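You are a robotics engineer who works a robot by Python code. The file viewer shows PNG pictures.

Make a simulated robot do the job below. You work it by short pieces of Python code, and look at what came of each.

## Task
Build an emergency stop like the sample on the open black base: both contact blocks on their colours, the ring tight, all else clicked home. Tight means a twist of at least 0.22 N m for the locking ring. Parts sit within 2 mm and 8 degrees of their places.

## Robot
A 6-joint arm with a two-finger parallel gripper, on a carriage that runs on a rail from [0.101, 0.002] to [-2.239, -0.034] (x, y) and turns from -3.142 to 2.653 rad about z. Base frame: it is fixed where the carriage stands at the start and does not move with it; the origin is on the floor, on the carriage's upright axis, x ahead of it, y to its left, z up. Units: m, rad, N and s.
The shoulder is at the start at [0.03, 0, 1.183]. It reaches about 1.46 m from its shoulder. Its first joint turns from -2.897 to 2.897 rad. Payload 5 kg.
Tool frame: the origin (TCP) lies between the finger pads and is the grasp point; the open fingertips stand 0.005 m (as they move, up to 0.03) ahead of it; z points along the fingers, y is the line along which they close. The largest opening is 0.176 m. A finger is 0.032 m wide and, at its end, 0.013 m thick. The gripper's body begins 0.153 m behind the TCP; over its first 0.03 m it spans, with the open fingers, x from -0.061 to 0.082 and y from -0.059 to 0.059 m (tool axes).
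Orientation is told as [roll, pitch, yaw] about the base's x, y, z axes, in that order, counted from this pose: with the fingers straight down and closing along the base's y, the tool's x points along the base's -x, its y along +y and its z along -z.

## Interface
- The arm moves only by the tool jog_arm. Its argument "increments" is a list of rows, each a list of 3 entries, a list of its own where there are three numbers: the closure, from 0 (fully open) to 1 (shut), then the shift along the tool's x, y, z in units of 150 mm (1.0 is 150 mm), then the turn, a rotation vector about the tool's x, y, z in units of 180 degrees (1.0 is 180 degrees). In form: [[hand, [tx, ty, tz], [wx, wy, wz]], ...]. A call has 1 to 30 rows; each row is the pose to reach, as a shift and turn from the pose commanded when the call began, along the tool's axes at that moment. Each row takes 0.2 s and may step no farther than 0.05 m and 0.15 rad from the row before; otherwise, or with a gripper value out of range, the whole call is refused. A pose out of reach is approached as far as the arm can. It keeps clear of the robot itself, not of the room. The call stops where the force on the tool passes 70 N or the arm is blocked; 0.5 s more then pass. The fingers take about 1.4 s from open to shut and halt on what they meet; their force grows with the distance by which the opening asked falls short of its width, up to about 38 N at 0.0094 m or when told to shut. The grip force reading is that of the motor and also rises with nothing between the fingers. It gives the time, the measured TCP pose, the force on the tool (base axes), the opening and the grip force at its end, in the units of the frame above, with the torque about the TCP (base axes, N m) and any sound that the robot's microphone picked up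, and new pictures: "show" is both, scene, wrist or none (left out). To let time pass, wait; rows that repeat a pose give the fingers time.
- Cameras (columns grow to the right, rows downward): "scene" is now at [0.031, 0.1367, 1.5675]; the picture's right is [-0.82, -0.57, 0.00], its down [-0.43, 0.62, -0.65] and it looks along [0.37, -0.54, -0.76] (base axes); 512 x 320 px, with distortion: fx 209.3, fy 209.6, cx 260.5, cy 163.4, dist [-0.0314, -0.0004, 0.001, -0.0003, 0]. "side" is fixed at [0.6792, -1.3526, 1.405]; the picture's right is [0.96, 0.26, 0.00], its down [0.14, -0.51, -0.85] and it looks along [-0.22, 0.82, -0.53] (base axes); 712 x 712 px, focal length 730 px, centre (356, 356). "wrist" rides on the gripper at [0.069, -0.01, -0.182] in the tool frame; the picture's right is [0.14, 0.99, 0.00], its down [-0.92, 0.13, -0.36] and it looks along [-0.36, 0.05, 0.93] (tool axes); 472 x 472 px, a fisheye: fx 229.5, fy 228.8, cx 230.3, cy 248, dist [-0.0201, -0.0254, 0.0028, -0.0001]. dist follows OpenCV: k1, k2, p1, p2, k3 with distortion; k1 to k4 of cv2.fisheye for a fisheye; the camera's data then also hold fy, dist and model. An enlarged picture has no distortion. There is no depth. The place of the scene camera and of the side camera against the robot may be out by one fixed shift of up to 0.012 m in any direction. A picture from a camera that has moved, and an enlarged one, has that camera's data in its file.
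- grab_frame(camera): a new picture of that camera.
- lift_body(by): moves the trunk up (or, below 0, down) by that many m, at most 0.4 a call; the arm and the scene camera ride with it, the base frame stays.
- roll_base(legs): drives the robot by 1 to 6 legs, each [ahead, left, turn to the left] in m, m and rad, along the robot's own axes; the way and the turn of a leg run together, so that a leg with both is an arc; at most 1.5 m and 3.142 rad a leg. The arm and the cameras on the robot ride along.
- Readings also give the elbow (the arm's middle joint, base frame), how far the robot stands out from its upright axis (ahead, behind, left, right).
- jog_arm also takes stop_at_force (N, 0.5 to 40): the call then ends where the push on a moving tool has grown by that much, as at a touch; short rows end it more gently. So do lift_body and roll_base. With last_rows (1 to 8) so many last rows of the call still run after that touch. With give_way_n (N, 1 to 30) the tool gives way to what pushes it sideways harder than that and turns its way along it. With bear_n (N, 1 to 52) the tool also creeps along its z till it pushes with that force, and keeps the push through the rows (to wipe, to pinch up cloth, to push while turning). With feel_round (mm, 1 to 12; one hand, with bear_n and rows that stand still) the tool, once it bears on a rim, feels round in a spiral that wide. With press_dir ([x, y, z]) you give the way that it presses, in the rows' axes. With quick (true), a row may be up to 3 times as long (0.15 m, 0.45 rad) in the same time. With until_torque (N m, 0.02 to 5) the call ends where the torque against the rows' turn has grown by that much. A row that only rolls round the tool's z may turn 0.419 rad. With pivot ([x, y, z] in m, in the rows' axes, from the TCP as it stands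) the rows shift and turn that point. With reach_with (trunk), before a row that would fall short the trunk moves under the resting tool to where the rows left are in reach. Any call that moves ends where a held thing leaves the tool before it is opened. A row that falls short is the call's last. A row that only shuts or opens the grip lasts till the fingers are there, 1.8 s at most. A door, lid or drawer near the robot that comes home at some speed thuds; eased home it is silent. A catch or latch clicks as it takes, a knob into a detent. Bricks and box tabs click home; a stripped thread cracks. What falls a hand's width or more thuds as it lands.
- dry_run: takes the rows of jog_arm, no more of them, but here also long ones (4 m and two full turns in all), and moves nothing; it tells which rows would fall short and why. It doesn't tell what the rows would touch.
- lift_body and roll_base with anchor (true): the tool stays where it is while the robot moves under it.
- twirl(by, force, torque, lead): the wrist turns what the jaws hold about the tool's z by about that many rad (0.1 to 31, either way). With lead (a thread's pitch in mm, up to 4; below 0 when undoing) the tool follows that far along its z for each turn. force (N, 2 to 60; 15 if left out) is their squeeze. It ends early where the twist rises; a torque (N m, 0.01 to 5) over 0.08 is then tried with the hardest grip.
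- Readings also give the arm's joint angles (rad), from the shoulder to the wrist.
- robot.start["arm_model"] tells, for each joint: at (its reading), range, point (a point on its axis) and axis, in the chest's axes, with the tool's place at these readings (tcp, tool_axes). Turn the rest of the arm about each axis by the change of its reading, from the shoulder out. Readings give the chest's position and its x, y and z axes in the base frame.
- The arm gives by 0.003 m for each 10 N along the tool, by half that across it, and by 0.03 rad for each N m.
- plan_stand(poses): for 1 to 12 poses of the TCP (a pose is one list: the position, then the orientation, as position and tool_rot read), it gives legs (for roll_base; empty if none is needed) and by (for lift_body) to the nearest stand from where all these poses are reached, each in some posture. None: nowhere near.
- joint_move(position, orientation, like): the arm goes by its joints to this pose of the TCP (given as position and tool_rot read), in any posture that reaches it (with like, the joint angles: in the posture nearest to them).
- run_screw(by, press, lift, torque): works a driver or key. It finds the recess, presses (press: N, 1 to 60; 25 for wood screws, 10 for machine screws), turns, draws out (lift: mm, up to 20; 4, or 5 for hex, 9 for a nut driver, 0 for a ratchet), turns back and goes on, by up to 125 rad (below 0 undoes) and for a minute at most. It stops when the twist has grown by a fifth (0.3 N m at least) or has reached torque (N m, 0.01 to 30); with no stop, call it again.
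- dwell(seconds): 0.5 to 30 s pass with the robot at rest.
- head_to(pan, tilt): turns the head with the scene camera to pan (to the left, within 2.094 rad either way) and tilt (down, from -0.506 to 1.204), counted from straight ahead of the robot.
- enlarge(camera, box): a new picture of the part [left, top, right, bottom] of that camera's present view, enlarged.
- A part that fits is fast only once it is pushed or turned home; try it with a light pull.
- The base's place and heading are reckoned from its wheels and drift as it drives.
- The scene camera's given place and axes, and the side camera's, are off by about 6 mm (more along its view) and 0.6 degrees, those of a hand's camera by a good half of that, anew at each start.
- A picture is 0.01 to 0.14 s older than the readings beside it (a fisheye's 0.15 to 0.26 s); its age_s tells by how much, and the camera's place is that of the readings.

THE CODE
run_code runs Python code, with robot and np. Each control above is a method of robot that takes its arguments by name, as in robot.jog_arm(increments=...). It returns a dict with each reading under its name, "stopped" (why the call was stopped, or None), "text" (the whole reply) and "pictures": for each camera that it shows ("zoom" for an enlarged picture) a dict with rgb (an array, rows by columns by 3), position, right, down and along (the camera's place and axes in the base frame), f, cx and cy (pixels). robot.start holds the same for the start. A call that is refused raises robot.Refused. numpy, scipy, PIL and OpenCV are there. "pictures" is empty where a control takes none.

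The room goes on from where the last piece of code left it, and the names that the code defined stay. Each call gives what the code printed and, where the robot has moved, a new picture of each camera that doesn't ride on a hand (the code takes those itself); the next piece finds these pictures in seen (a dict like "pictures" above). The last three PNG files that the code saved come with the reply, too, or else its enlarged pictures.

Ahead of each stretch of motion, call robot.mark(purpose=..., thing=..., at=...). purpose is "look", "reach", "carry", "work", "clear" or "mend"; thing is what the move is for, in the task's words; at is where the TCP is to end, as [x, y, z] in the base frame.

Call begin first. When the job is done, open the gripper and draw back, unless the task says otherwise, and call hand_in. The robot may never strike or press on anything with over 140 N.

Request:
begin()

```text
The code runs in /workdir/runs/start0.
time: 0.0
position: [0.1335, -0.6195, 1.1923]
tool_rot: [0.001, 0.0, 0.0]
wrist_force: [-0.2, -0.2, 0.1]
torque: [-0.01, -0.03, 0.01]
width: 0.1763
grip_force: 0.0
joint angles: [1.405, 0.304, 0.0, 1.958, 0.0, 0.881, -1.405]
elbow: [0.07, -0.2335, 1.7891]
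trunk travel left (down, up): [-0.15, 0.2]
robot x, y, heading: [-0.0018, 0.006, 0.002]
stands out: [0.333, 2.471, 0.325, 0.74]
chest position: [0.0002, -0.0008, 1.1836]
chest axes: [[1.0, 0.0, 0.0], [0.0, 1.0, 0.0], [0.0, 0.0, 1.0]]
head pan, tilt: [-0.963, 0.86]
at 0 s; pictures: scene, side
```

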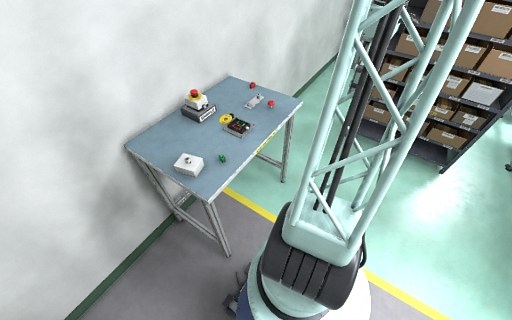

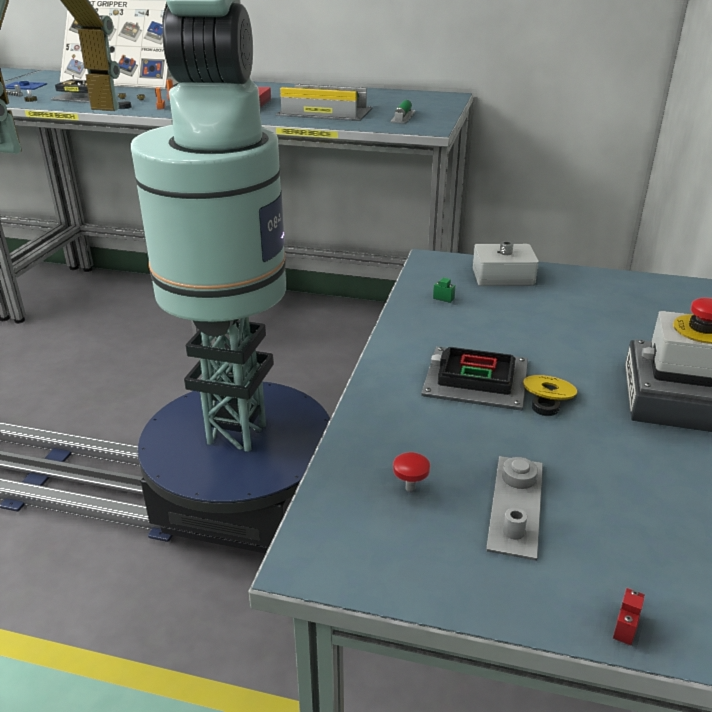

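```python
import numpy as np, cv2
from PIL import Image
print(robot.start.keys())
print(robot.start['arm_model'])
for k,v in robot.start['pictures'].items():
    print(k,{a:b for a,b in v.items() if a!='rgb'})
def save(p,name):
    Image.fromarray(p['rgb']).save(name)
def enl(cam,box,name):
    r=robot.enlarge(camera=cam,box=box)
    p=r['pictures']['zoom']
    save(p,name)
    print({a:b for a,b in p.items() if a!='rgb'}, p['rgb'].shape)
    return p
z1=enl('side',[410,300,610,500],'a.png')
z2=enl('side',[572,280,712,440],'b.png')
z3=enl('side',[410,220,560,320],'c.png')
```

```text
dict_keys(['stopped', 'text', 'time', 'position', 'tool_rot', 'wrist_force', 'torque', 'width', 'grip_force', 'joint angles', 'elbow', 'trunk travel left (down, up)', 'robot x, y, heading', 'stands out', 'chest position', 'chest axes', 'head pan, tilt', 'pictures', 'arm_model'])
{'at': [1.40569, 0.30299, 0.0, 1.95739, -0.00017, 0.88104, -1.40551], 'range': [[-2.86234, 2.86234], [-1.46608, 2.05949], [0.0, 0.0], [0.03491, 2.56563], [-2.86234, 2.86234], [-2.00713, 2.00713], [-3.00197, 3.00197]], 'point': [[0.03, 0.0, -0.178], [0.03, 0.0, 0.0], [0.0396, -0.0574, 0.186], [0.0689, -0.2335, 0.6066], [0.0927, -0.3763, 0.5455], [0.1333, -0.6197, 0.342], [0.1333, -0.6197, 0.272]], 'axis': [[0.0, 0.0, -1.0], [0.9864, 0.1644, 0.0], [0.0, 0.0, 0.0], [0.9864, 0.1644, 0.0], [0.1269, -0.761, -0.6362], [0.9864, 0.1645, -0.0001], [-0.0001, -0.0001, -1.0]], 'slides': [False, False, False, False, False, False, False], 'tcp': [0.1333, -0.6198, 0.009], 'tool_axes': [[-1.0, 0.0, 0.0001], [0.0, 1.0, -0.0001], [-0.0001, -0.0001, -1.0]]}
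scene {'position': array([0.031 , 0.1367, 1.5675]), 'right': array([-0.8209, -0.5711,  0.    ]), 'down': array([-0.4329,  0.6222, -0.6523]), 'along': array([ 0.3725, -0.5355, -0.758 ]), 'f': 209.3, 'cx': 260.5, 'cy': 163.4, 'fy': 209.6, 'dist': array([-0.0314, -0.0004,  0.001 , -0.0003,  0.    ]), 'model': 'radial', 'age_s': 0.038}
wrist {'position': array([ 0.0642, -0.6282,  1.3759]), 'right': array([-0.1385,  0.9904,  0.001 ]), 'down': array([0.9231, 0.1288, 0.3624]), 'along': array([ 0.3587,  0.0511, -0.9321]), 'f': 229.5, 'cx': 230.3, 'cy': 248.0, 'fy': 228.8, 'dist': array([-0.0201, -0.0254,  0.0028, -0.0001]), 'model': 'fisheye', 'age_s': 0.228}
side {'position': array([ 0.6792, -1.3526,  1.405 ]), 'right': array([0.9645, 0.2641, 0.    ]), 'down': array([ 0.1389, -0.5073, -0.8505]), 'along': array([-0.2247,  0.8203, -0.5259]), 'f': 730.2, 'cx': 356.0, 'cy': 356.0, 'age_s': 0.088}
{'position': array([ 0.6792, -1.3526,  1.405 ]), 'right': array([0.9645, 0.2641, 0.    ]), 'down': array([ 0.1389, -0.5073, -0.8505]), 'along': array([-0.2247,  0.8203, -0.5259]), 'f': 2599.3, 'cx': -192.2, 'cy': 199.4, 'age_s': 0.088} (712, 712, 3)
{'position': array([ 0.6792, -1.3526,  1.405 ]), 'right': array([0.9645, 0.2641, 0.    ]), 'down': array([ 0.1389, -0.5073, -0.8505]), 'along': array([-0.2247,  0.8203, -0.5259]), 'f': 3249.2, 'cx': -872.2, 'cy': 338.2, 'age_s': 0.088} (712, 712, 3)
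{'position': array([ 0.6792, -1.3526,  1.405 ]), 'right': array([0.9645, 0.2641, 0.    ]), 'down': array([ 0.1389, -0.5073, -0.8505]), 'along': array([-0.2247,  0.8203, -0.5259]), 'f': 3465.8, 'cx': -256.3, 'cy': 764.2, 'age_s': 0.088} (712, 712, 3)
at 0 s; pictures: a.png, b.png, c.png
```

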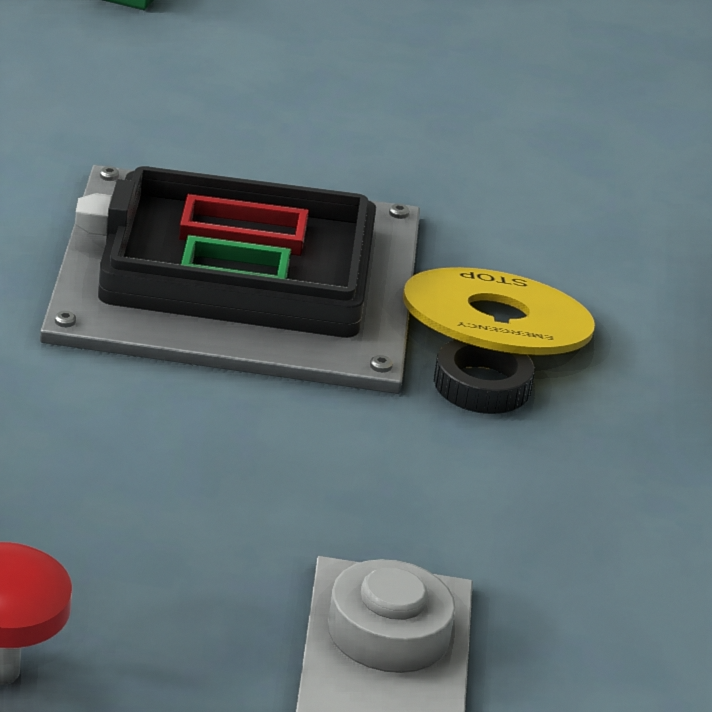

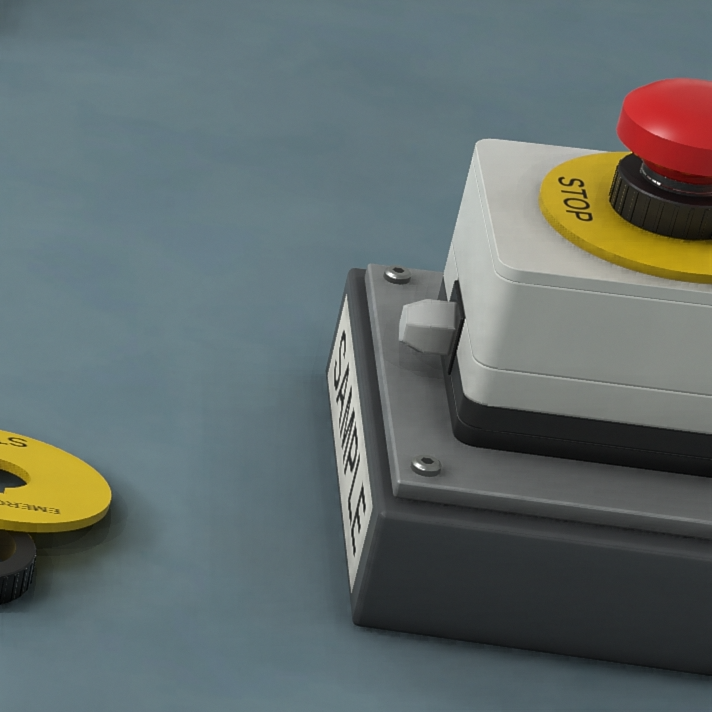

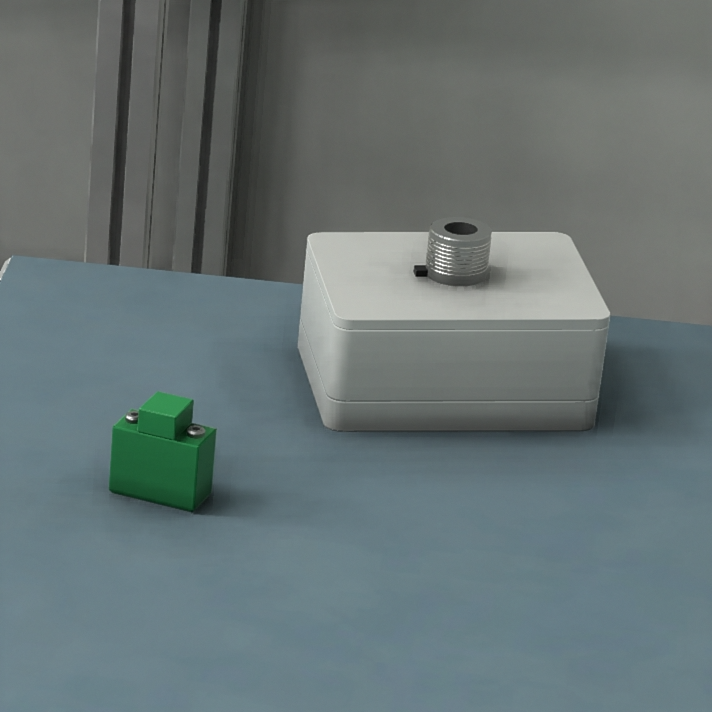

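```python
z4=enl('side',[380,430,560,610],'a.png')
z5=enl('side',[570,560,690,680],'b.png')
z6=enl('scene',[170,70,290,190],'c.png')
```

```text
{'position': array([ 0.6792, -1.3526,  1.405 ]), 'right': array([0.9645, 0.2641, 0.    ]), 'down': array([ 0.1389, -0.5073, -0.8505]), 'along': array([-0.2247,  0.8203, -0.5259]), 'f': 2888.2, 'cx': -94.9, 'cy': -292.7, 'age_s': 0.088} (712, 712, 3)
{'position': array([ 0.6792, -1.3526,  1.405 ]), 'right': array([0.9645, 0.2641, 0.    ]), 'down': array([ 0.1389, -0.5073, -0.8505]), 'along': array([-0.2247,  0.8203, -0.5259]), 'f': 4332.2, 'cx': -1269.7, 'cy': -1210.4, 'age_s': 0.088} (712, 712, 3)
{'position': array([0.031 , 0.1367, 1.5675]), 'right': array([-0.8209, -0.5711,  0.    ]), 'down': array([-0.4329,  0.6222, -0.6523]), 'along': array([ 0.3725, -0.5355, -0.758 ]), 'f': 552.4, 'cx': 337.6, 'cy': 249.6, 'age_s': 0.038} (320, 512, 3)
at 0 s; pictures: a.png, b.png, c.png
```

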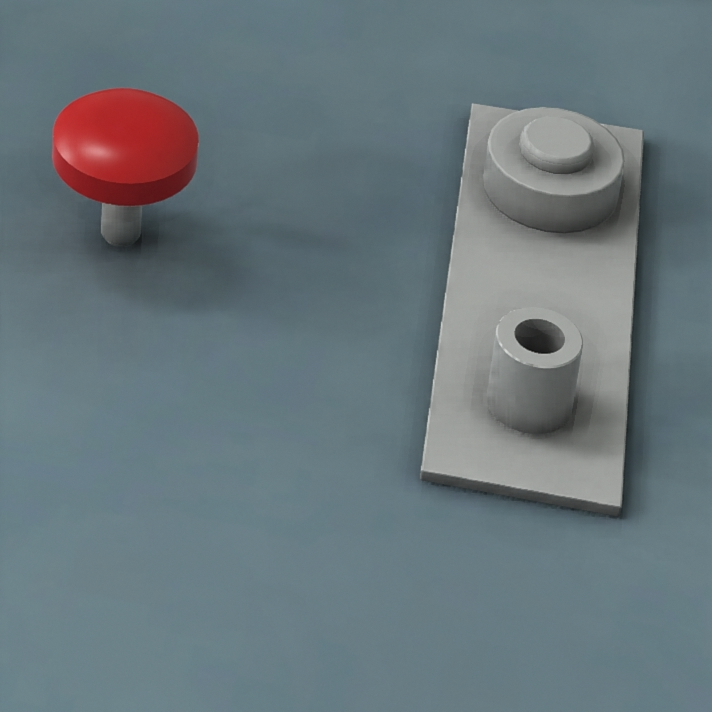

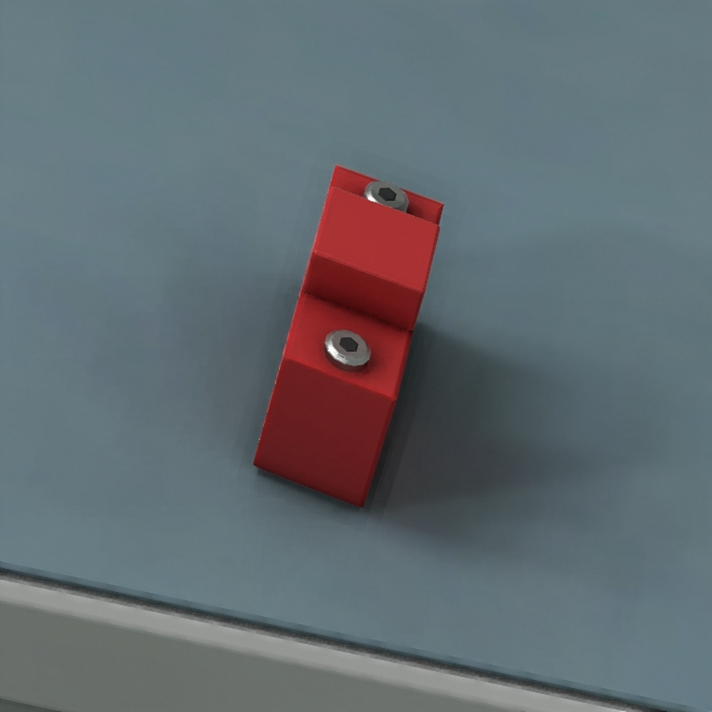

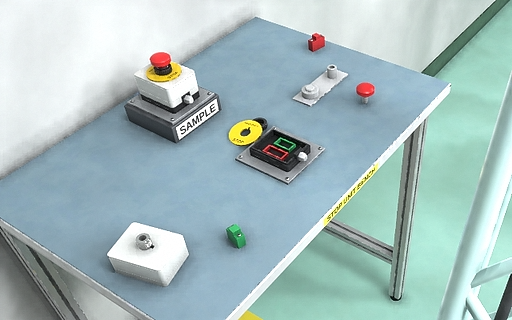

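```python
w0=robot.grab_frame(camera='wrist')['pictures']['wrist']; save(w0,'a.png')
z7=enl('scene',[175,80,225,130],'b.png')
z8=enl('scene',[212,95,262,145],'c.png')
```

```text
{'position': array([0.031 , 0.1367, 1.5675]), 'right': array([-0.8209, -0.5711,  0.    ]), 'down': array([-0.4329,  0.6222, -0.6523]), 'along': array([ 0.3725, -0.5355, -0.758 ]), 'f': 1316.6, 'cx': 639.7, 'cy': 530.2, 'age_s': 0.038} (320, 512, 3)
{'position': array([0.031 , 0.1367, 1.5675]), 'right': array([-0.8209, -0.5711,  0.    ]), 'down': array([-0.4329,  0.6222, -0.6523]), 'along': array([ 0.3725, -0.5355, -0.758 ]), 'f': 1330.6, 'cx': 406.0, 'cy': 437.0, 'age_s': 0.038} (320, 512, 3)
at 0 s; pictures: a.png, b.png, c.png
```

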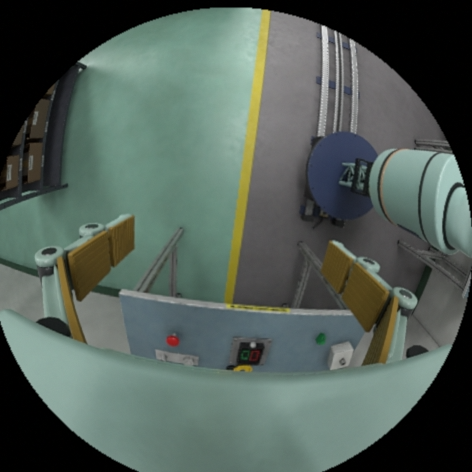

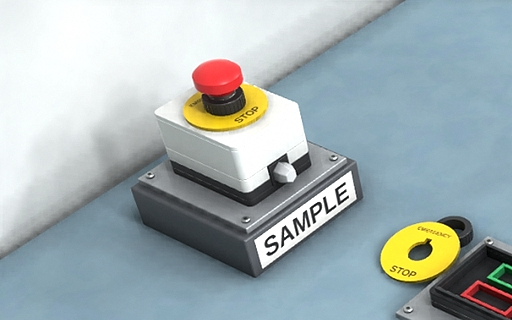

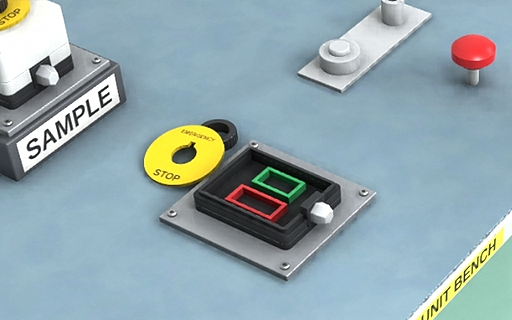

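```python
from scipy.spatial.transform import Rotation as Rot
from scipy.optimize import least_squares
def camR(p): return np.array([p['right'],p['down'],p['along']],float)
def ray(p,u,v):
    f=p['f']; fy=p.get('fy',f)
    x=(u-p['cx'])/f; y=(v-p['cy'])/fy
    m=p.get('model')
    if m=='fisheye':
        K=np.array([[f,0,p['cx']],[0,fy,p['cy']],[0,0,1.]])
        x,y=cv2.fisheye.undistortPoints(np.array([[[u,v]]],float),K,np.array(p['dist'],float))[0,0]
    elif m=='radial':
        K=np.array([[f,0,p['cx']],[0,fy,p['cy']],[0,0,1.]])
        x,y=cv2.undistortPoints(np.array([[[u,v]]],float),K,np.array(p['dist'],float))[0,0]
    d=np.array([x,y,1.])@camR(p)
    return np.array(p['position'],float), d/np.linalg.norm(d)
def proj(p,X):
    X=np.atleast_2d(np.array(X,float)); c=(X-p['position'])@camR(p).T
    f=p['f']; fy=p.get('fy',f); m=p.get('model')
    K=np.array([[f,0,p['cx']],[0,fy,p['cy']],[0,0,1.]])
    if m=='fisheye':
        return cv2.fisheye.projectPoints(c[None],np.zeros(3),np.zeros(3),K,np.array(p['dist'],float))[0].reshape(-1,2)
    if m=='radial':
        return cv2.projectPoints(c,np.zeros(3),np.zeros(3),K,np.array(p['dist'],float))[0].reshape(-1,2)
    return np.c_[p['cx']+f*c[:,0]/c[:,2],p['cy']+fy*c[:,1]/c[:,2]]
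def tri(obs):
    A=np.zeros((3,3));b=np.zeros(3); rs=[]
    for p,u,v in obs:
        o,d=ray(p,u,v); M=np.eye(3)-np.outer(d,d); A+=M;b+=M@o; rs.append((o,M))
    X=np.linalg.solve(A,b)
    return X,[round(float(np.linalg.norm(M@(X-o))),4) for o,M in rs]
def onz(p,u,v,z):
    o,d=ray(p,u,v); return o+d*(z-o[2])/d[2]
np.set_printoptions(precision=4,suppress=True)
for n,o in {'screw near-left':[(z1,65,318),(z8,363,191)],'screw nr':[(z1,381,362),(z8,255,145)],'screw fr':[(z1,399,210),(z8,171,213)],'screw fl':[(z1,109,173),(z8,285,266)],
 'plate hole':[(z1,499,305),(z8,184,153)],'ring':[(z1,484,363),(z8,220,128)],'mush':[(z4,126,130),(z8,474,46)],'post':[(z4,556,140),(z8,340,46)],
 'green':[(z3,166,405),(z6,236,229)],'cover neck':[(z3,460,228),(z6,144,238)],'red':[(z5,375,240),(z6,317,36)]}.items():
    print(n,*tri(o))
s1=enl('side',[510,350,600,440],'a.png')
s2=enl('side',[420,325,540,425],'b.png')
s3=enl('scene',[212,108,245,130],'c.png')
```

```text
screw near-left [ 0.561  -0.5622  0.8627] [0.0002, 0.0002]
screw nr [ 0.6753 -0.5599  0.8623] [0.001, 0.001]
screw fr [ 0.6742 -0.4509  0.8614] [0.0001, 0.0001]
screw fl [ 0.5585 -0.4535  0.8613] [0.0007, 0.0007]
plate hole [ 0.715  -0.5142  0.8647] [0.0003, 0.0003]
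ring [ 0.7111 -0.557   0.8666] [0.0007, 0.0007]
mush [ 0.576  -0.7517  0.8945] [0.0009, 0.0009]
post [ 0.6898 -0.704   0.8776] [0.0003, 0.0003]
green [ 0.5339 -0.284   0.887 ] [0.002, 0.002]
cover neck [ 0.62   -0.169   0.9145] [0.0014, 0.0014]
red [ 0.7977 -0.8759  0.8893] [0.0012, 0.0012]
{'position': array([ 0.6792, -1.3526,  1.405 ]), 'right': array([0.9645, 0.2641, 0.    ]), 'down': array([ 0.1389, -0.5073, -0.8505]), 'along': array([-0.2247,  0.8203, -0.5259]), 'f': 5776.3, 'cx': -1218.3, 'cy': 47.5, 'age_s': 0.088} (712, 712, 3)
{'position': array([ 0.6792, -1.3526,  1.405 ]), 'right': array([0.9645, 0.2641, 0.    ]), 'down': array([ 0.1389, -0.5073, -0.8505]), 'along': array([-0.2247,  0.8203, -0.5259]), 'f': 4332.2, 'cx': -379.7, 'cy': 243.3, 'age_s': 0.088} (712, 712, 3)
{'position': array([0.031 , 0.1367, 1.5675]), 'right': array([-0.8209, -0.5711,  0.    ]), 'down': array([-0.4329,  0.6222, -0.6523]), 'along': array([ 0.3725, -0.5355, -0.758 ]), 'f': 2996.4, 'cx': 716.1, 'cy': 797.3, 'age_s': 0.038} (320, 512, 3)
at 0 s; pictures: a.png, b.png, c.png
```

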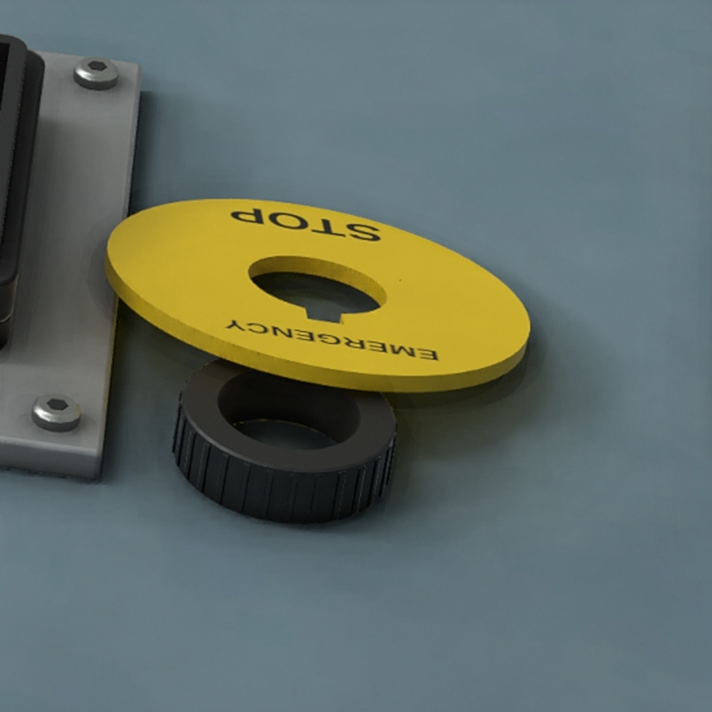

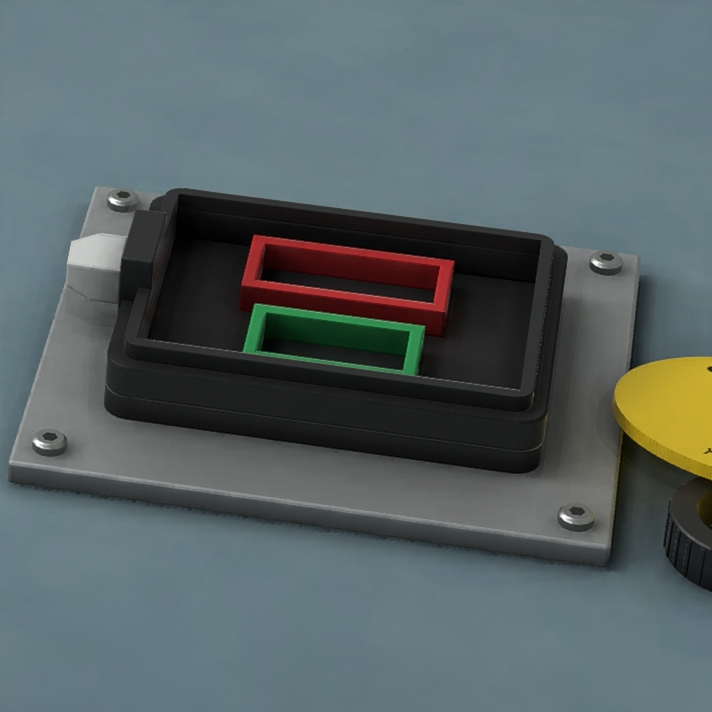

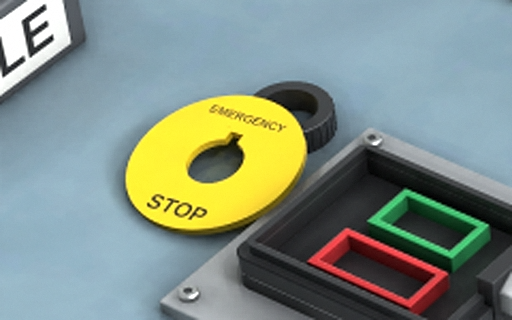

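```python
s4=enl('scene',[166,146,214,180],'a.png')
s5=enl('side',[455,220,555,300],'b.png')
s6=enl('side',[415,262,475,322],'c.png')
```

```text
{'position': array([0.031 , 0.1367, 1.5675]), 'right': array([-0.8209, -0.5711,  0.    ]), 'down': array([-0.4329,  0.6222, -0.6523]), 'along': array([ 0.3725, -0.5355, -0.758 ]), 'f': 1961.0, 'cx': 919.7, 'cy': 164.1, 'age_s': 0.038} (320, 512, 3)
{'position': array([ 0.6792, -1.3526,  1.405 ]), 'right': array([0.9645, 0.2641, 0.    ]), 'down': array([ 0.1389, -0.5073, -0.8505]), 'along': array([-0.2247,  0.8203, -0.5259]), 'f': 5198.7, 'cx': -704.9, 'cy': 1039.5, 'age_s': 0.088} (712, 712, 3)
{'position': array([ 0.6792, -1.3526,  1.405 ]), 'right': array([0.9645, 0.2641, 0.    ]), 'down': array([ 0.1389, -0.5073, -0.8505]), 'along': array([-0.2247,  0.8203, -0.5259]), 'f': 8664.5, 'cx': -700.1, 'cy': 1115.5, 'age_s': 0.088} (712, 712, 3)
at 0 s; pictures: a.png, b.png, c.png
```

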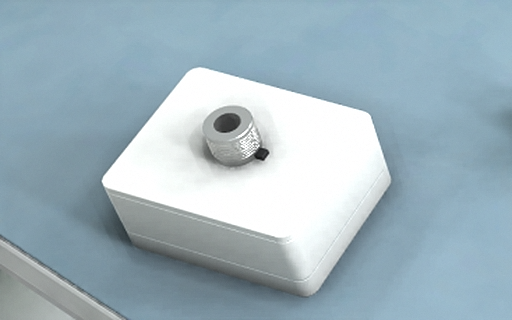

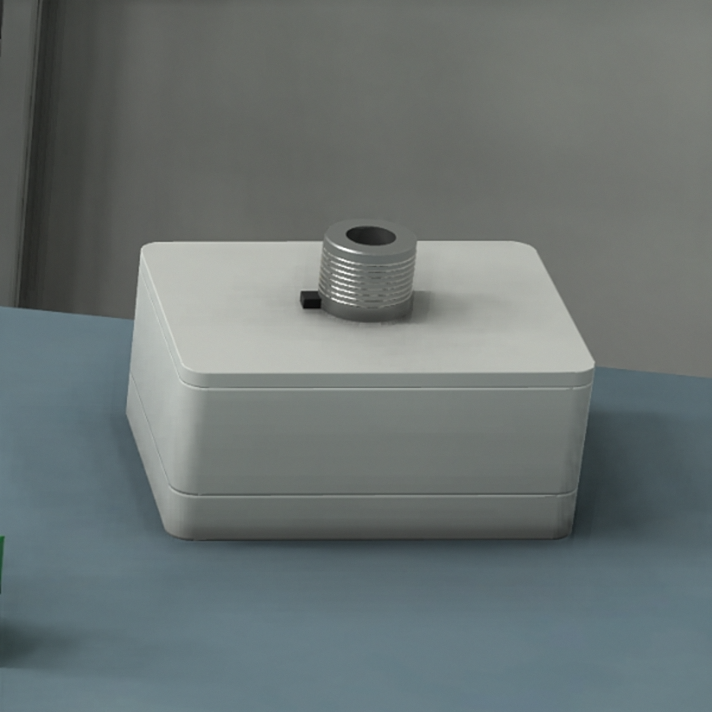

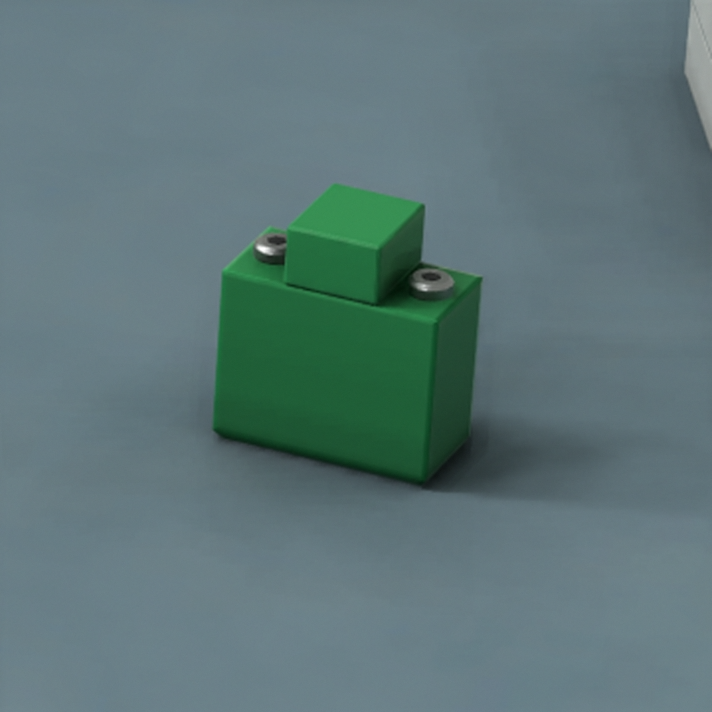

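```python
s7=enl('scene',[178,85,218,123],'a.png')
s8=enl('scene',[238,76,282,112],'b.png')
s9=enl('side',[630,285,712,400],'c.png')
```

```text
{'position': array([0.031 , 0.1367, 1.5675]), 'right': array([-0.8209, -0.5711,  0.    ]), 'down': array([-0.4329,  0.6222, -0.6523]), 'along': array([ 0.3725, -0.5355, -0.758 ]), 'f': 1734.1, 'cx': 777.7, 'cy': 655.4, 'age_s': 0.038} (320, 512, 3)
{'position': array([0.031 , 0.1367, 1.5675]), 'right': array([-0.8209, -0.5711,  0.    ]), 'down': array([-0.4329,  0.6222, -0.6523]), 'along': array([ 0.3725, -0.5355, -0.758 ]), 'f': 1840.6, 'cx': 260.2, 'cy': 772.8, 'age_s': 0.038} (320, 512, 3)
{'position': array([ 0.6792, -1.3526,  1.405 ]), 'right': array([0.9645, 0.2641, 0.    ]), 'down': array([ 0.1389, -0.5073, -0.8505]), 'along': array([-0.2247,  0.8203, -0.5259]), 'f': 4520.6, 'cx': -1492.1, 'cy': 439.6, 'age_s': 0.088} (712, 712, 3)
at 0 s; pictures: a.png, b.png, c.png
```

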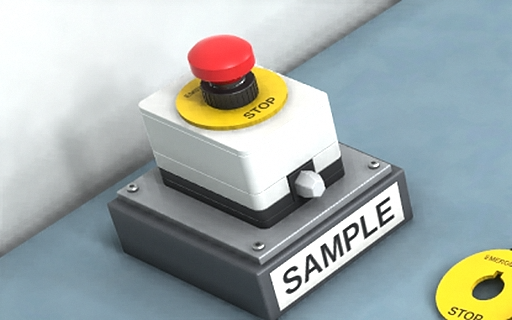

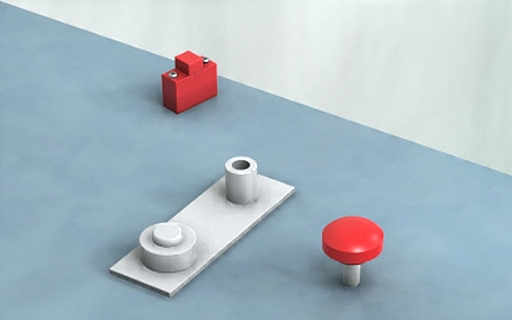

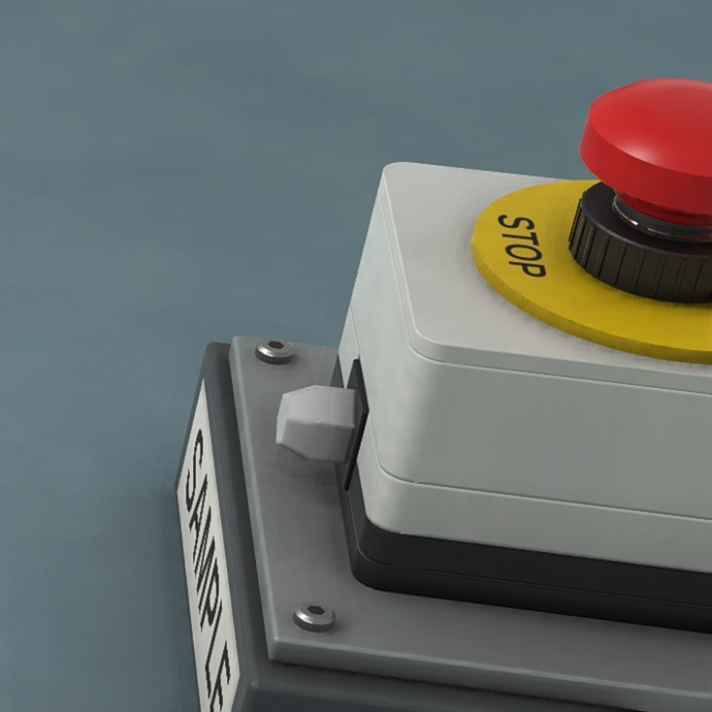

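```python
print('table corner',*tri([(robot.start['pictures']['side'],251,589),(z6,452,83)]))
print('red top', *tri([(z5,316,253),(s8,202,58)]))
print('red screws', *tri([(z5,348,345),(s8,206,59)]),*tri([(z5,386,194),(s8,173,74)]))
print('tube top',*tri([(z4,539,336),(s8,240,164)]))
print('post top',*tri([(z4,556,141),(s8,168,233)]))
print('fixture corners',*tri([(z4,421,471),(s8,296,188)]),*tri([(z4,471,104),(s8,170,294)]),*tri([(z4,643,130),(s8,110,269)]))
print('neck top',*tri([(s5,371,236),(s4,227,123)]))
print('key',*tri([(s5,310,294),(s4,263,152)]))
print('stem bottom',*tri([(z4,121,233),(s8,351,282)]))
print('red frame',*tri([(s2,253,236),(s3,430,304)]), *tri([(s2,455,261),(s3,308,261)]))
print('green frame',*tri([(s2,254,304),(s3,452,259)]), *tri([(s2,425,326),(s3,368,220)]))
def boxpts(c,yaw,l,w,zs):
    R=np.array([[np.cos(yaw),-np.sin(yaw)],[np.sin(yaw),np.cos(yaw)]])
    return [np.r_[np.array(c)+R@[a*l/2,b*w/2],z] for z in zs for a,b in [(-1,-1),(1,-1),(1,1),(-1,1)]]
for zt in [0.850,0.853,0.856]:
  # green
  def res(x):
    cx,cy,yaw,l,w,h,l2,h2=x
    B=boxpts((cx,cy),yaw,l,w,[zt,zt+h]); T=boxpts((cx,cy),yaw,l2,w,[zt+h,zt+h2])
    P=[B[0],B[1],B[2],B[4],B[5],B[6],T[0],T[1],T[4],T[5],T[6],T[7]]
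    U=[(213,433),(426,484),(470,437),(221,272),(437,322),(483,277),(285,285),(376,304),(288,229),(380,248),(426,204),(335,182)]
    return (proj(s6,P)-U).ravel()
  r=least_squares(res,[0.534,-0.284,0,0.028,0.014,0.024,0.012,0.032]); print('green',r.x,np.abs(r.fun).max())
  def res(x):
    cx,cy,yaw,l,w,h,l2,h2=x
    B=boxpts((cx,cy),yaw,l,w,[zt,zt+h]); T=boxpts((cx,cy),yaw,l2,w,[zt+h,zt+h2])
    P=[B[3],B[0],B[7],B[4],B[5],B[6],T[3],T[0],T[7],T[4],T[5],T[6]]
    U=[(253,464),(364,507),(284,358),(395,398),(444,204),(336,165),(301,292),(414,331),(313,252),(424,290),(439,225),(330,186)]
    return (proj(z5,P)-U).ravel()
  r=least_squares(res,[0.797,-0.876,1.5,0.035,0.014,0.024,0.012,0.032]); print('red',r.x,np.abs(r.fun).max())
```

```text
table corner [ 0.4562 -0.9272  0.8566] [0.0038, 0.0038]
red top [ 0.7903 -0.881   0.8908] [0.0003, 0.0003]
red screws [ 0.795  -0.8914  0.8844] [0.0003, 0.0003] [ 0.8021 -0.8607  0.884 ] [0.0001, 0.0001]
tube top [ 0.6921 -0.7898  0.884 ] [0.0003, 0.0003]
post top [ 0.69   -0.7034  0.8769] [0.0002, 0.0002]
fixture corners [ 0.6671 -0.8202  0.8594] [0.0008, 0.0008] [ 0.6648 -0.6703  0.8582] [0.0003, 0.0003] [ 0.7141 -0.6697  0.8587] [0.0005, 0.0005]
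neck top [ 0.6209 -0.1676  0.9144] [0.0005, 0.0005]
key [ 0.6081 -0.1717  0.8994] [0.0009, 0.0009]
stem bottom [ 0.5761 -0.7509  0.8569] [0.0007, 0.0007]
red frame [ 0.5915 -0.4853  0.874 ] [0.0033, 0.0033] [ 0.6402 -0.4797  0.873 ] [0.0006, 0.0006]
green frame [ 0.598  -0.5103  0.8729] [0.0005, 0.0005] [ 0.6368 -0.51    0.8733] [0.0005, 0.0005]
green [ 0.5346 -0.2746 -0.2384  0.032   0.0161  0.025   0.0135  0.0338] 2.7043599725984677
red [ 0.8005 -0.8691  1.353   0.0401  0.0159  0.0244  0.0135  0.0334] 1.9420293261928236
green [ 0.5354 -0.2804 -0.2384  0.0318  0.016   0.0249  0.0135  0.0336] 2.704359966475181
red [ 0.7998 -0.8717  1.353   0.0399  0.0158  0.0242  0.0134  0.0332] 1.9420293470579963
green [ 0.5362 -0.2862 -0.2384  0.0317  0.0159  0.0247  0.0134  0.0334] 2.704359971853819
red [ 0.7992 -0.8743  1.353   0.0396  0.0157  0.0241  0.0133  0.033 ] 1.9420293255866454
at 0 s; pictures: none, as the robot has not moved
```

```python
d2r=np.pi/180
poses=[[0.7995,-0.873,0.89,0,0,-12.5*d2r],[0.7995,-0.873,1.0,0,0,-12.5*d2r],[0.617,-0.5,0.9,0,0,-88.8*d2r],[0.536,-0.284,0.89,0,0,-103.7*d2r],[0.62,-0.168,0.9,0,0,-166*d2r],[0.576,-0.751,0.9,0,0,0],[0.617,-0.5,1.1,0,0,0]]
r=robot.plan_stand(poses=poses); print(r['text'])
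def Rtool(rpy): return Rot.from_euler('xyz',rpy).as_matrix()@np.diag([-1.,1,-1])
def rpy_of(R): return Rot.from_matrix(R@np.diag([-1.,1,-1])).as_euler('xyz')
R0=Rtool(robot.start['tool_rot']); p0=np.array(robot.start['position'])
def row(p0,R0,p,R,h):
    return [float(h),list(map(float,R0.T@(np.array(p)-p0)/0.15)),list(map(float,Rot.from_matrix(R0.T@R).as_rotvec()/np.pi))]
for P in poses[:2]:
    print(robot.dry_run(increments=[row(p0,R0,P[:3],Rtool(P[3:]),0)])['text'])
print(w0['position'], p0+R0@[0.069,-0.01,-0.182], R0.T@(w0['position']-p0), camR(w0)@R0)
f1=enl('side',[0,0,180,180],'a.png')
f2=enl('wrist',[20,190,170,340],'b.png')
f3=enl('wrist',[300,220,450,370],'c.png')
```

```text
legs: None
by: None
would fall short: row 1 (row 1: the arm is stretched; short by 0.05 m and 0.017 rad; no clear posture reaches the last pose from here; it does with the tool turned by [-0.105, -0.506, 0.0] rad about the base axes; with reach_with the robot looks for a place from which the rows are in reach)
would fall short: row 1 (row 1: the arm is stretched; short by 0.059 m and 0.017 rad; no clear posture reaches the last pose from here; it does with the tool turned by [-0.105, -0.506, 0.0] rad about the base axes; with reach_with the robot looks for a place from which the rows are in reach)
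[ 0.0642 -0.6282  1.3759] [ 0.0645 -0.6297  1.3743] [ 0.0693 -0.0085 -0.1836] [[ 0.1385  0.9904 -0.    ]
 [-0.9231  0.1292 -0.3623]
 [-0.3587  0.0502  0.9322]]
{'position': array([ 0.6792, -1.3526,  1.405 ]), 'right': array([0.9645, 0.2641, 0.    ]), 'down': array([ 0.1389, -0.5073, -0.8505]), 'along': array([-0.2247,  0.8203, -0.5259]), 'f': 2888.2, 'cx': 1408.2, 'cy': 1408.2, 'age_s': 0.088} (712, 712, 3)
{'position': array([ 0.0642, -0.6282,  1.3759]), 'right': array([-0.1385,  0.9904,  0.001 ]), 'down': array([0.9231, 0.1288, 0.3624]), 'along': array([ 0.3587,  0.0511, -0.9321]), 'f': 352.6, 'cx': 567.0, 'cy': 183.4, 'age_s': 0.228} (472, 472, 3)
{'position': array([ 0.0642, -0.6282,  1.3759]), 'right': array([-0.1385,  0.9904,  0.001 ]), 'down': array([0.9231, 0.1288, 0.3624]), 'along': array([ 0.3587,  0.0511, -0.9321]), 'f': 201.2, 'cx': 40.4, 'cy': 40.4, 'age_s': 0.228} (472, 472, 3)
at 0 s; pictures: scene, side, a.png, b.png, c.png
```

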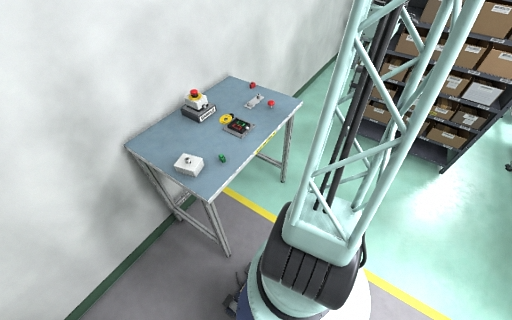

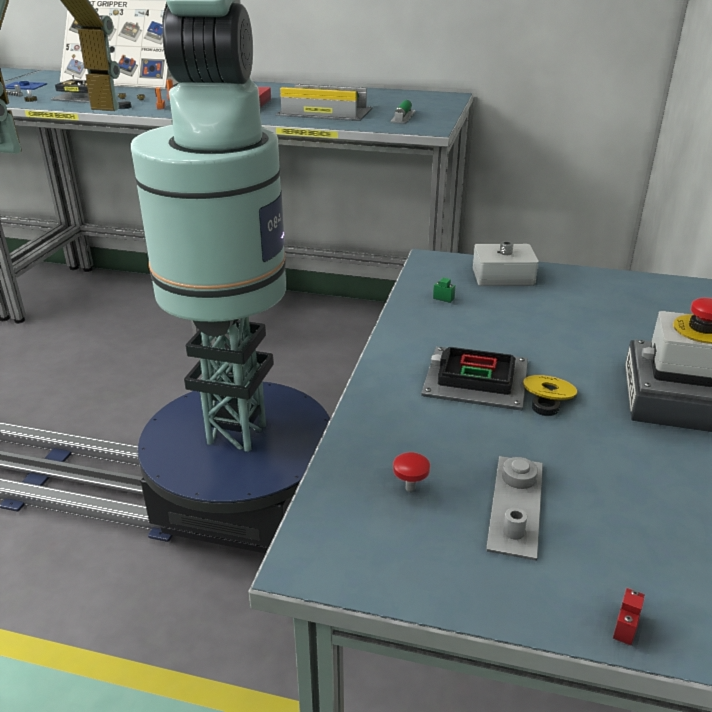

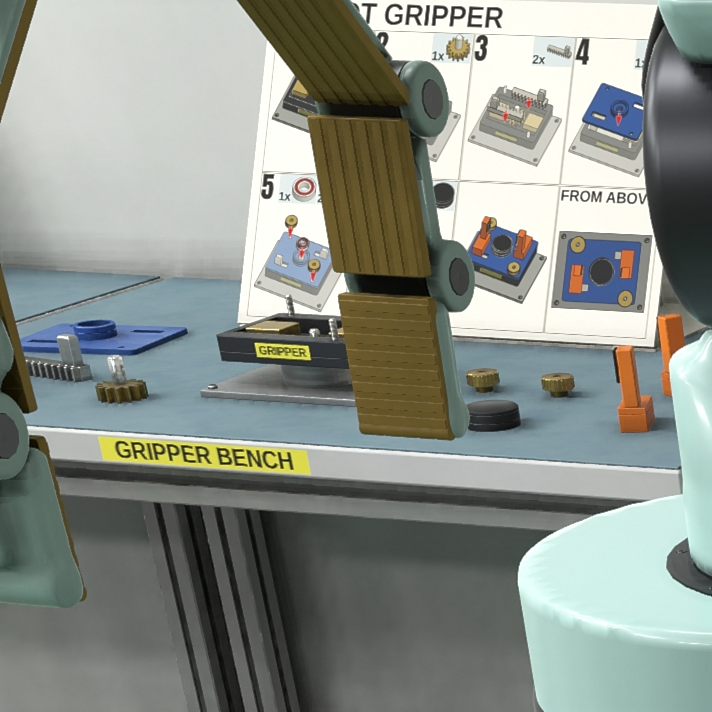

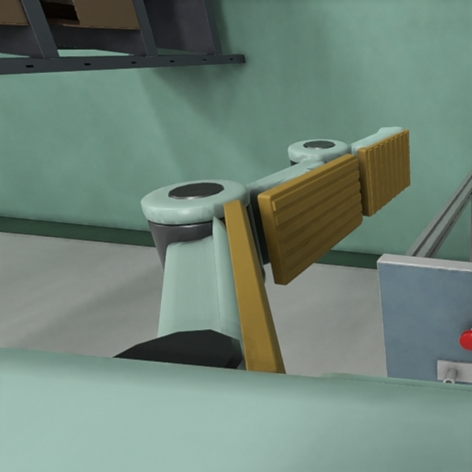

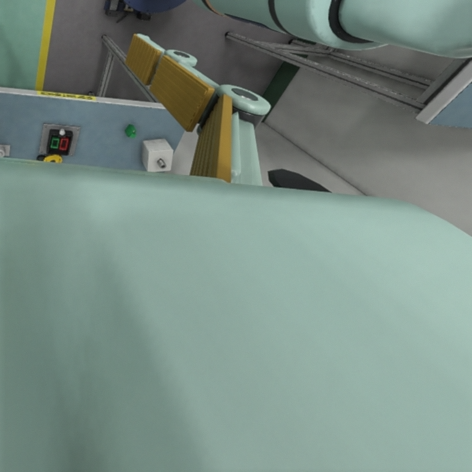

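```python
for P in poses:
    print(P, robot.plan_stand(poses=[P])['text'].replace('\n',' | '))
for lean in [0.05,0.1,0.15,0.2,0.3]:
    P=[0.7995,-0.873,0.89,-lean,0,-12.5*d2r]
    print(lean, robot.plan_stand(poses=[P])['text'].replace('\n',' | '))
for dd in [0.01,0.02,0.04,0.06]:
    P=[0.7995-dd*0.62,-0.873+dd*0.78,0.89,0,0,-12.5*d2r]
    print(dd, robot.plan_stand(poses=[P])['text'].replace('\n',' | '))
# what the arm would reach with the carriage 0.1 ahead
for dx in [0.06,0.08,0.1]:
  for z in [0.89,1.0]:
    print(dx,z,robot.dry_run(increments=[row(p0,R0,[0.7995-dx,-0.873,z],Rtool([0,0,-12.5*d2r]),0)])['text'])
```

```text
[0.7995, -0.873, 0.89, 0, 0, -0.2181661564992912] legs: None | by: None
[0.7995, -0.873, 1.0, 0, 0, -0.2181661564992912] legs: None | by: None
[0.617, -0.5, 0.9, 0, 0, -1.5498523757709646] legs: [] | by: 0.0
[0.536, -0.284, 0.89, 0, 0, -1.8099064343181197] legs: [] | by: 0.0
[0.62, -0.168, 0.9, 0, 0, -2.897246558310587] legs: [] | by: 0.0
[0.576, -0.751, 0.9, 0, 0, 0] legs: [[0.0604, 0.0009, 0.0]] | by: 0.0
[0.617, -0.5, 1.1, 0, 0, 0] legs: [] | by: 0.0
0.05 legs: None | by: None
0.1 legs: None | by: None
0.15 legs: [[0.0972, 0.0015, 0.0], [0.0, 0.0, -0.262]] | by: 0.0
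0.2 legs: [[0.0972, 0.0015, 0.0]] | by: 0.0
0.3 legs: [[0.0972, 0.0015, 0.0]] | by: 0.0
0.01 legs: None | by: None
0.02 legs: None | by: None
0.04 legs: [[0.0972, 0.0015, 0.0]] | by: 0.0
0.06 legs: [[0.0972, 0.0015, 0.0]] | by: 0.0
0.06 0.89 every row is in reach
0.06 1.0 would fall short: row 1 (row 1: the arm is stretched; short by 0.012 m and 0.0 rad; the last pose is in reach with the trunk moved by 0.1 m; with reach_with the robot looks for a place from which the rows are in reach)
0.08 0.89 every row is in reach
0.08 1.0 every row is in reach
0.1 0.89 every row is in reach
0.1 1.0 every row is in reach
at 0 s; pictures: scene, side
```

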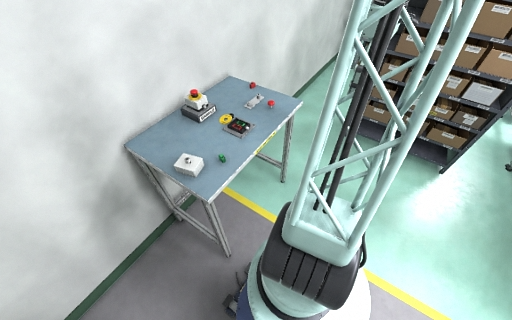

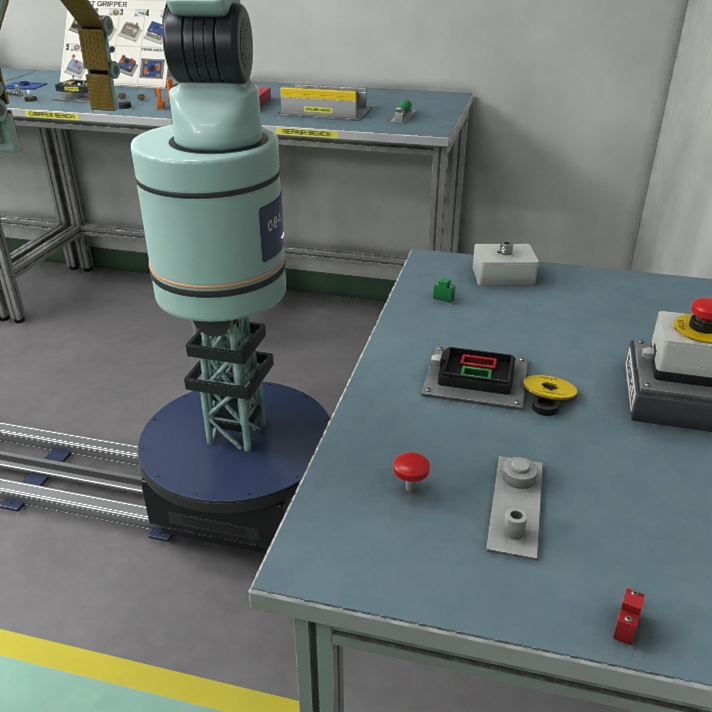

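```python
from scipy.spatial.transform import Slerp
from scipy.interpolate import CubicSpline, PchipInterpolator
S={'r':robot.start,'h':0.0}
def upd(r,show=True):
    S['r']=r
    if show: print(r['text'])
    return r
def pose(): return np.array(S['r']['position'],float), Rtool(S['r']['tool_rot'])
def Ry(deg): return Rtool([0,0,deg*d2r])
def path(p0,R0,wps,R1,h0,h1,step=0.042,astep=0.13,nmin=2,turn=None,span=(0,1),hspan=(0,0.8)):
    """smooth path through the way points; turn = yaw in deg about base z if it must go the long way"""
    P=np.array([p0]+[np.array(w,float) for w in wps])
    d=np.r_[0,np.cumsum(np.maximum(np.linalg.norm(np.diff(P,axis=0),axis=1),1e-6))]
    f=PchipInterpolator(d/d[-1],P,axis=0)
    if turn is None:
        rv=Rot.from_matrix(R1@R0.T).as_rotvec(); Rf=lambda s: Rot.from_rotvec(rv*s).as_matrix()@R0
    else:
        Rt=Rot.from_rotvec([0,0,turn*d2r]).as_matrix(); rv=Rot.from_matrix(R1@(Rt@R0).T).as_rotvec()
        Rf=lambda s: Rot.from_rotvec(rv*s).as_matrix()@Rot.from_rotvec([0,0,turn*d2r*s]).as_matrix()@R0
    cl=lambda s,a: float(np.clip((s-a[0])/(a[1]-a[0]),0,1))
    for n in range(nmin,80):
        t=np.arange(1,n+1)/n; v=np.minimum(1,np.minimum(np.arange(1,n+1),np.arange(n,0,-1))/2.5); s=np.cumsum(v)/v.sum()
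        ps=[p0]+[f(x) for x in s]; Rs=[R0]+[Rf(cl(x,span)) for x in s]
        ok=all(np.linalg.norm(ps[i+1]-ps[i])<=step and Rot.from_matrix(Rs[i].T@Rs[i+1]).magnitude()<=astep for i in range(n))
        if ok: break
    return [row(p0,R0,ps[i+1],Rs[i+1],h0+(h1-h0)*cl(s[i],hspan)) for i in range(n)]
def go(wps,R1=None,h=None,base=None,dry=False,step=0.042,astep=0.13,nmin=2,turn=None,span=(0,1),hspan=(0,0.8),**kw):
    p,R=pose() if base is None else base
    if R1 is None: R1=R
    if h is None: h=S['h']
    rows=path(p,R,wps,R1,S['h'],h,step,astep,nmin,turn,span,hspan)
    if dry: print(len(rows),robot.dry_run(increments=rows)['text']); return
    r=robot.jog_arm(increments=rows,**kw); S['h']=h; S['cmd']=(np.array(wps[-1],float),R1)
    return upd(r)
WP={}
def wgrab(name,fn=None):
    p=robot.grab_frame(camera='wrist')['pictures']['wrist']; p['tcp']=pose(); WP[name]=p
    if fn: save(p,fn)
    return p
def wzoom(X,half,name,fn):
    p=robot.grab_frame(camera='wrist')['pictures']['wrist']
    u,v=proj(p,X)[0]
    q=robot.enlarge(camera='wrist',box=[int(round(u-half)),int(round(v-half)),int(round(u+half)),int(round(v+half))])['pictures']['zoom']
    q['tcp']=pose(); WP[name]=q; save(q,fn); return q
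robot.mark(purpose='reach',thing='red contact block',at=[0.7995,-0.873,0.97])
upd(robot.roll_base(legs=[[0.0972,0.0015,0.0]]))
go([[0.55,-0.745,1.10],[0.7995,-0.873,0.97]],Ry(-12.5),0.6,dry=True)
```

```text
time: 1.3
position: [0.2286, -0.6175, 1.1919]
tool_rot: [0.001, 0.002, -0.002]
wrist_force: [1.3, 0.3, 1.0]
torque: [-0.06, 0.06, -0.02]
width: 0.1763
grip_force: 0.0
joint angles: [1.405, 0.304, 0.0, 1.957, -0.002, 0.881, -1.405]
elbow: [0.168, -0.2315, 1.7894]
trunk travel left (down, up): [-0.15, 0.2]
robot x, y, heading: [0.096, 0.0031, -0.003]
stands out: [0.247, 2.567, 0.325, 0.74]
chest position: [0.097, 0.0026, 1.1828]
chest axes: [[1.0, -0.0017, -0.0002], [0.0017, 1.0, -0.0001], [0.0002, 0.0001, 1.0]]
head pan, tilt: [-0.963, 0.86]
18 every row is in reach
at 1 s; pictures: scene, side
```

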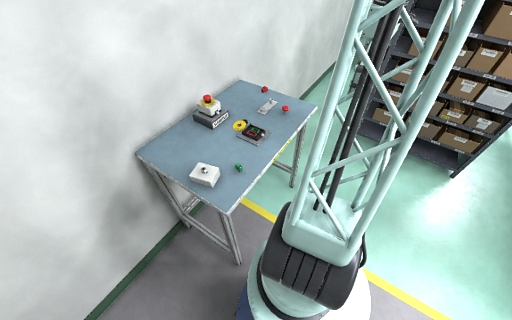

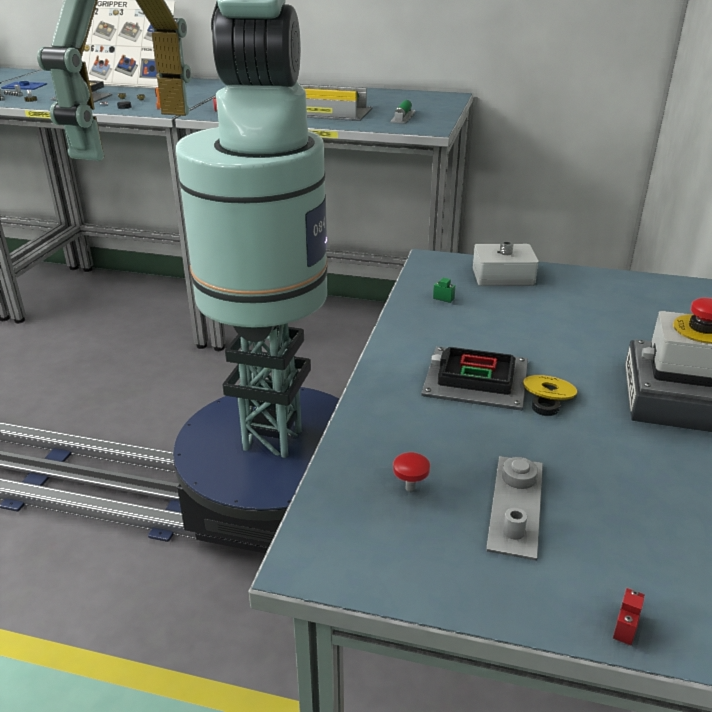

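```python
def fz(cam,X,half,fn=None):
    p=robot.grab_frame(camera=cam)['pictures'][cam]; u,v=proj(p,X)[0]
    H,W=p['rgb'].shape[:2]; hx=half*W/H
    q=robot.enlarge(camera=cam,box=[int(round(max(0,u-hx))),int(round(max(0,v-half))),int(round(min(W,u+hx))),int(round(min(H,v+half)))])['pictures']['zoom']
    if fn: save(q,fn)
    return q
SC1={n:fz('scene',X,h) for n,X,h in [('base',[0.617,-0.507,0.87],20),('plate',[0.714,-0.525,0.865],14),('cover',[0.62,-0.168,0.89],22),('green',[0.536,-0.284,0.87],14),('mush',[0.576,-0.751,0.88],14),('red',[0.8,-0.873,0.87],14)]}
wgrab('w1')
go([[0.55,-0.745,1.10],[0.7995,-0.873,0.97]],Ry(-12.5),0.6)
wgrab('red_h','a.png')
q=wzoom([0.7995,-0.873,0.88],40,'red_hz','b.png')
sf=fz('side',[0.7995,-0.873,0.93],110,'c.png')
```

```text
time: 5.5
position: [0.802, -0.8732, 0.9686]
tool_rot: [0.0, 0.001, -0.214]
wrist_force: [-0.1, -0.3, -1.0]
torque: [0.04, 0.02, -0.03]
width: 0.0706
grip_force: 0.0
joint angles: [0.911, 1.271, 0.0, 0.459, 0.002, 1.414, -0.698]
elbow: [0.5137, -0.5004, 1.3321]
joints allow a turn about the tool's z of: [3.665, -2.269]
trunk travel left (down, up): [-0.15, 0.2]
robot x, y, heading: [0.0964, 0.0031, -0.003]
stands out: [0.77, 2.567, 0.325, 0.94]
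chest position: [0.097, 0.0025, 1.1829]
chest axes: [[1.0, -0.0017, 0.0001], [0.0017, 1.0, 0.0], [-0.0001, 0.0, 1.0]]
head pan, tilt: [-0.963, 0.86]
at 5 s; pictures: scene, side, a.png, b.png, c.png
```

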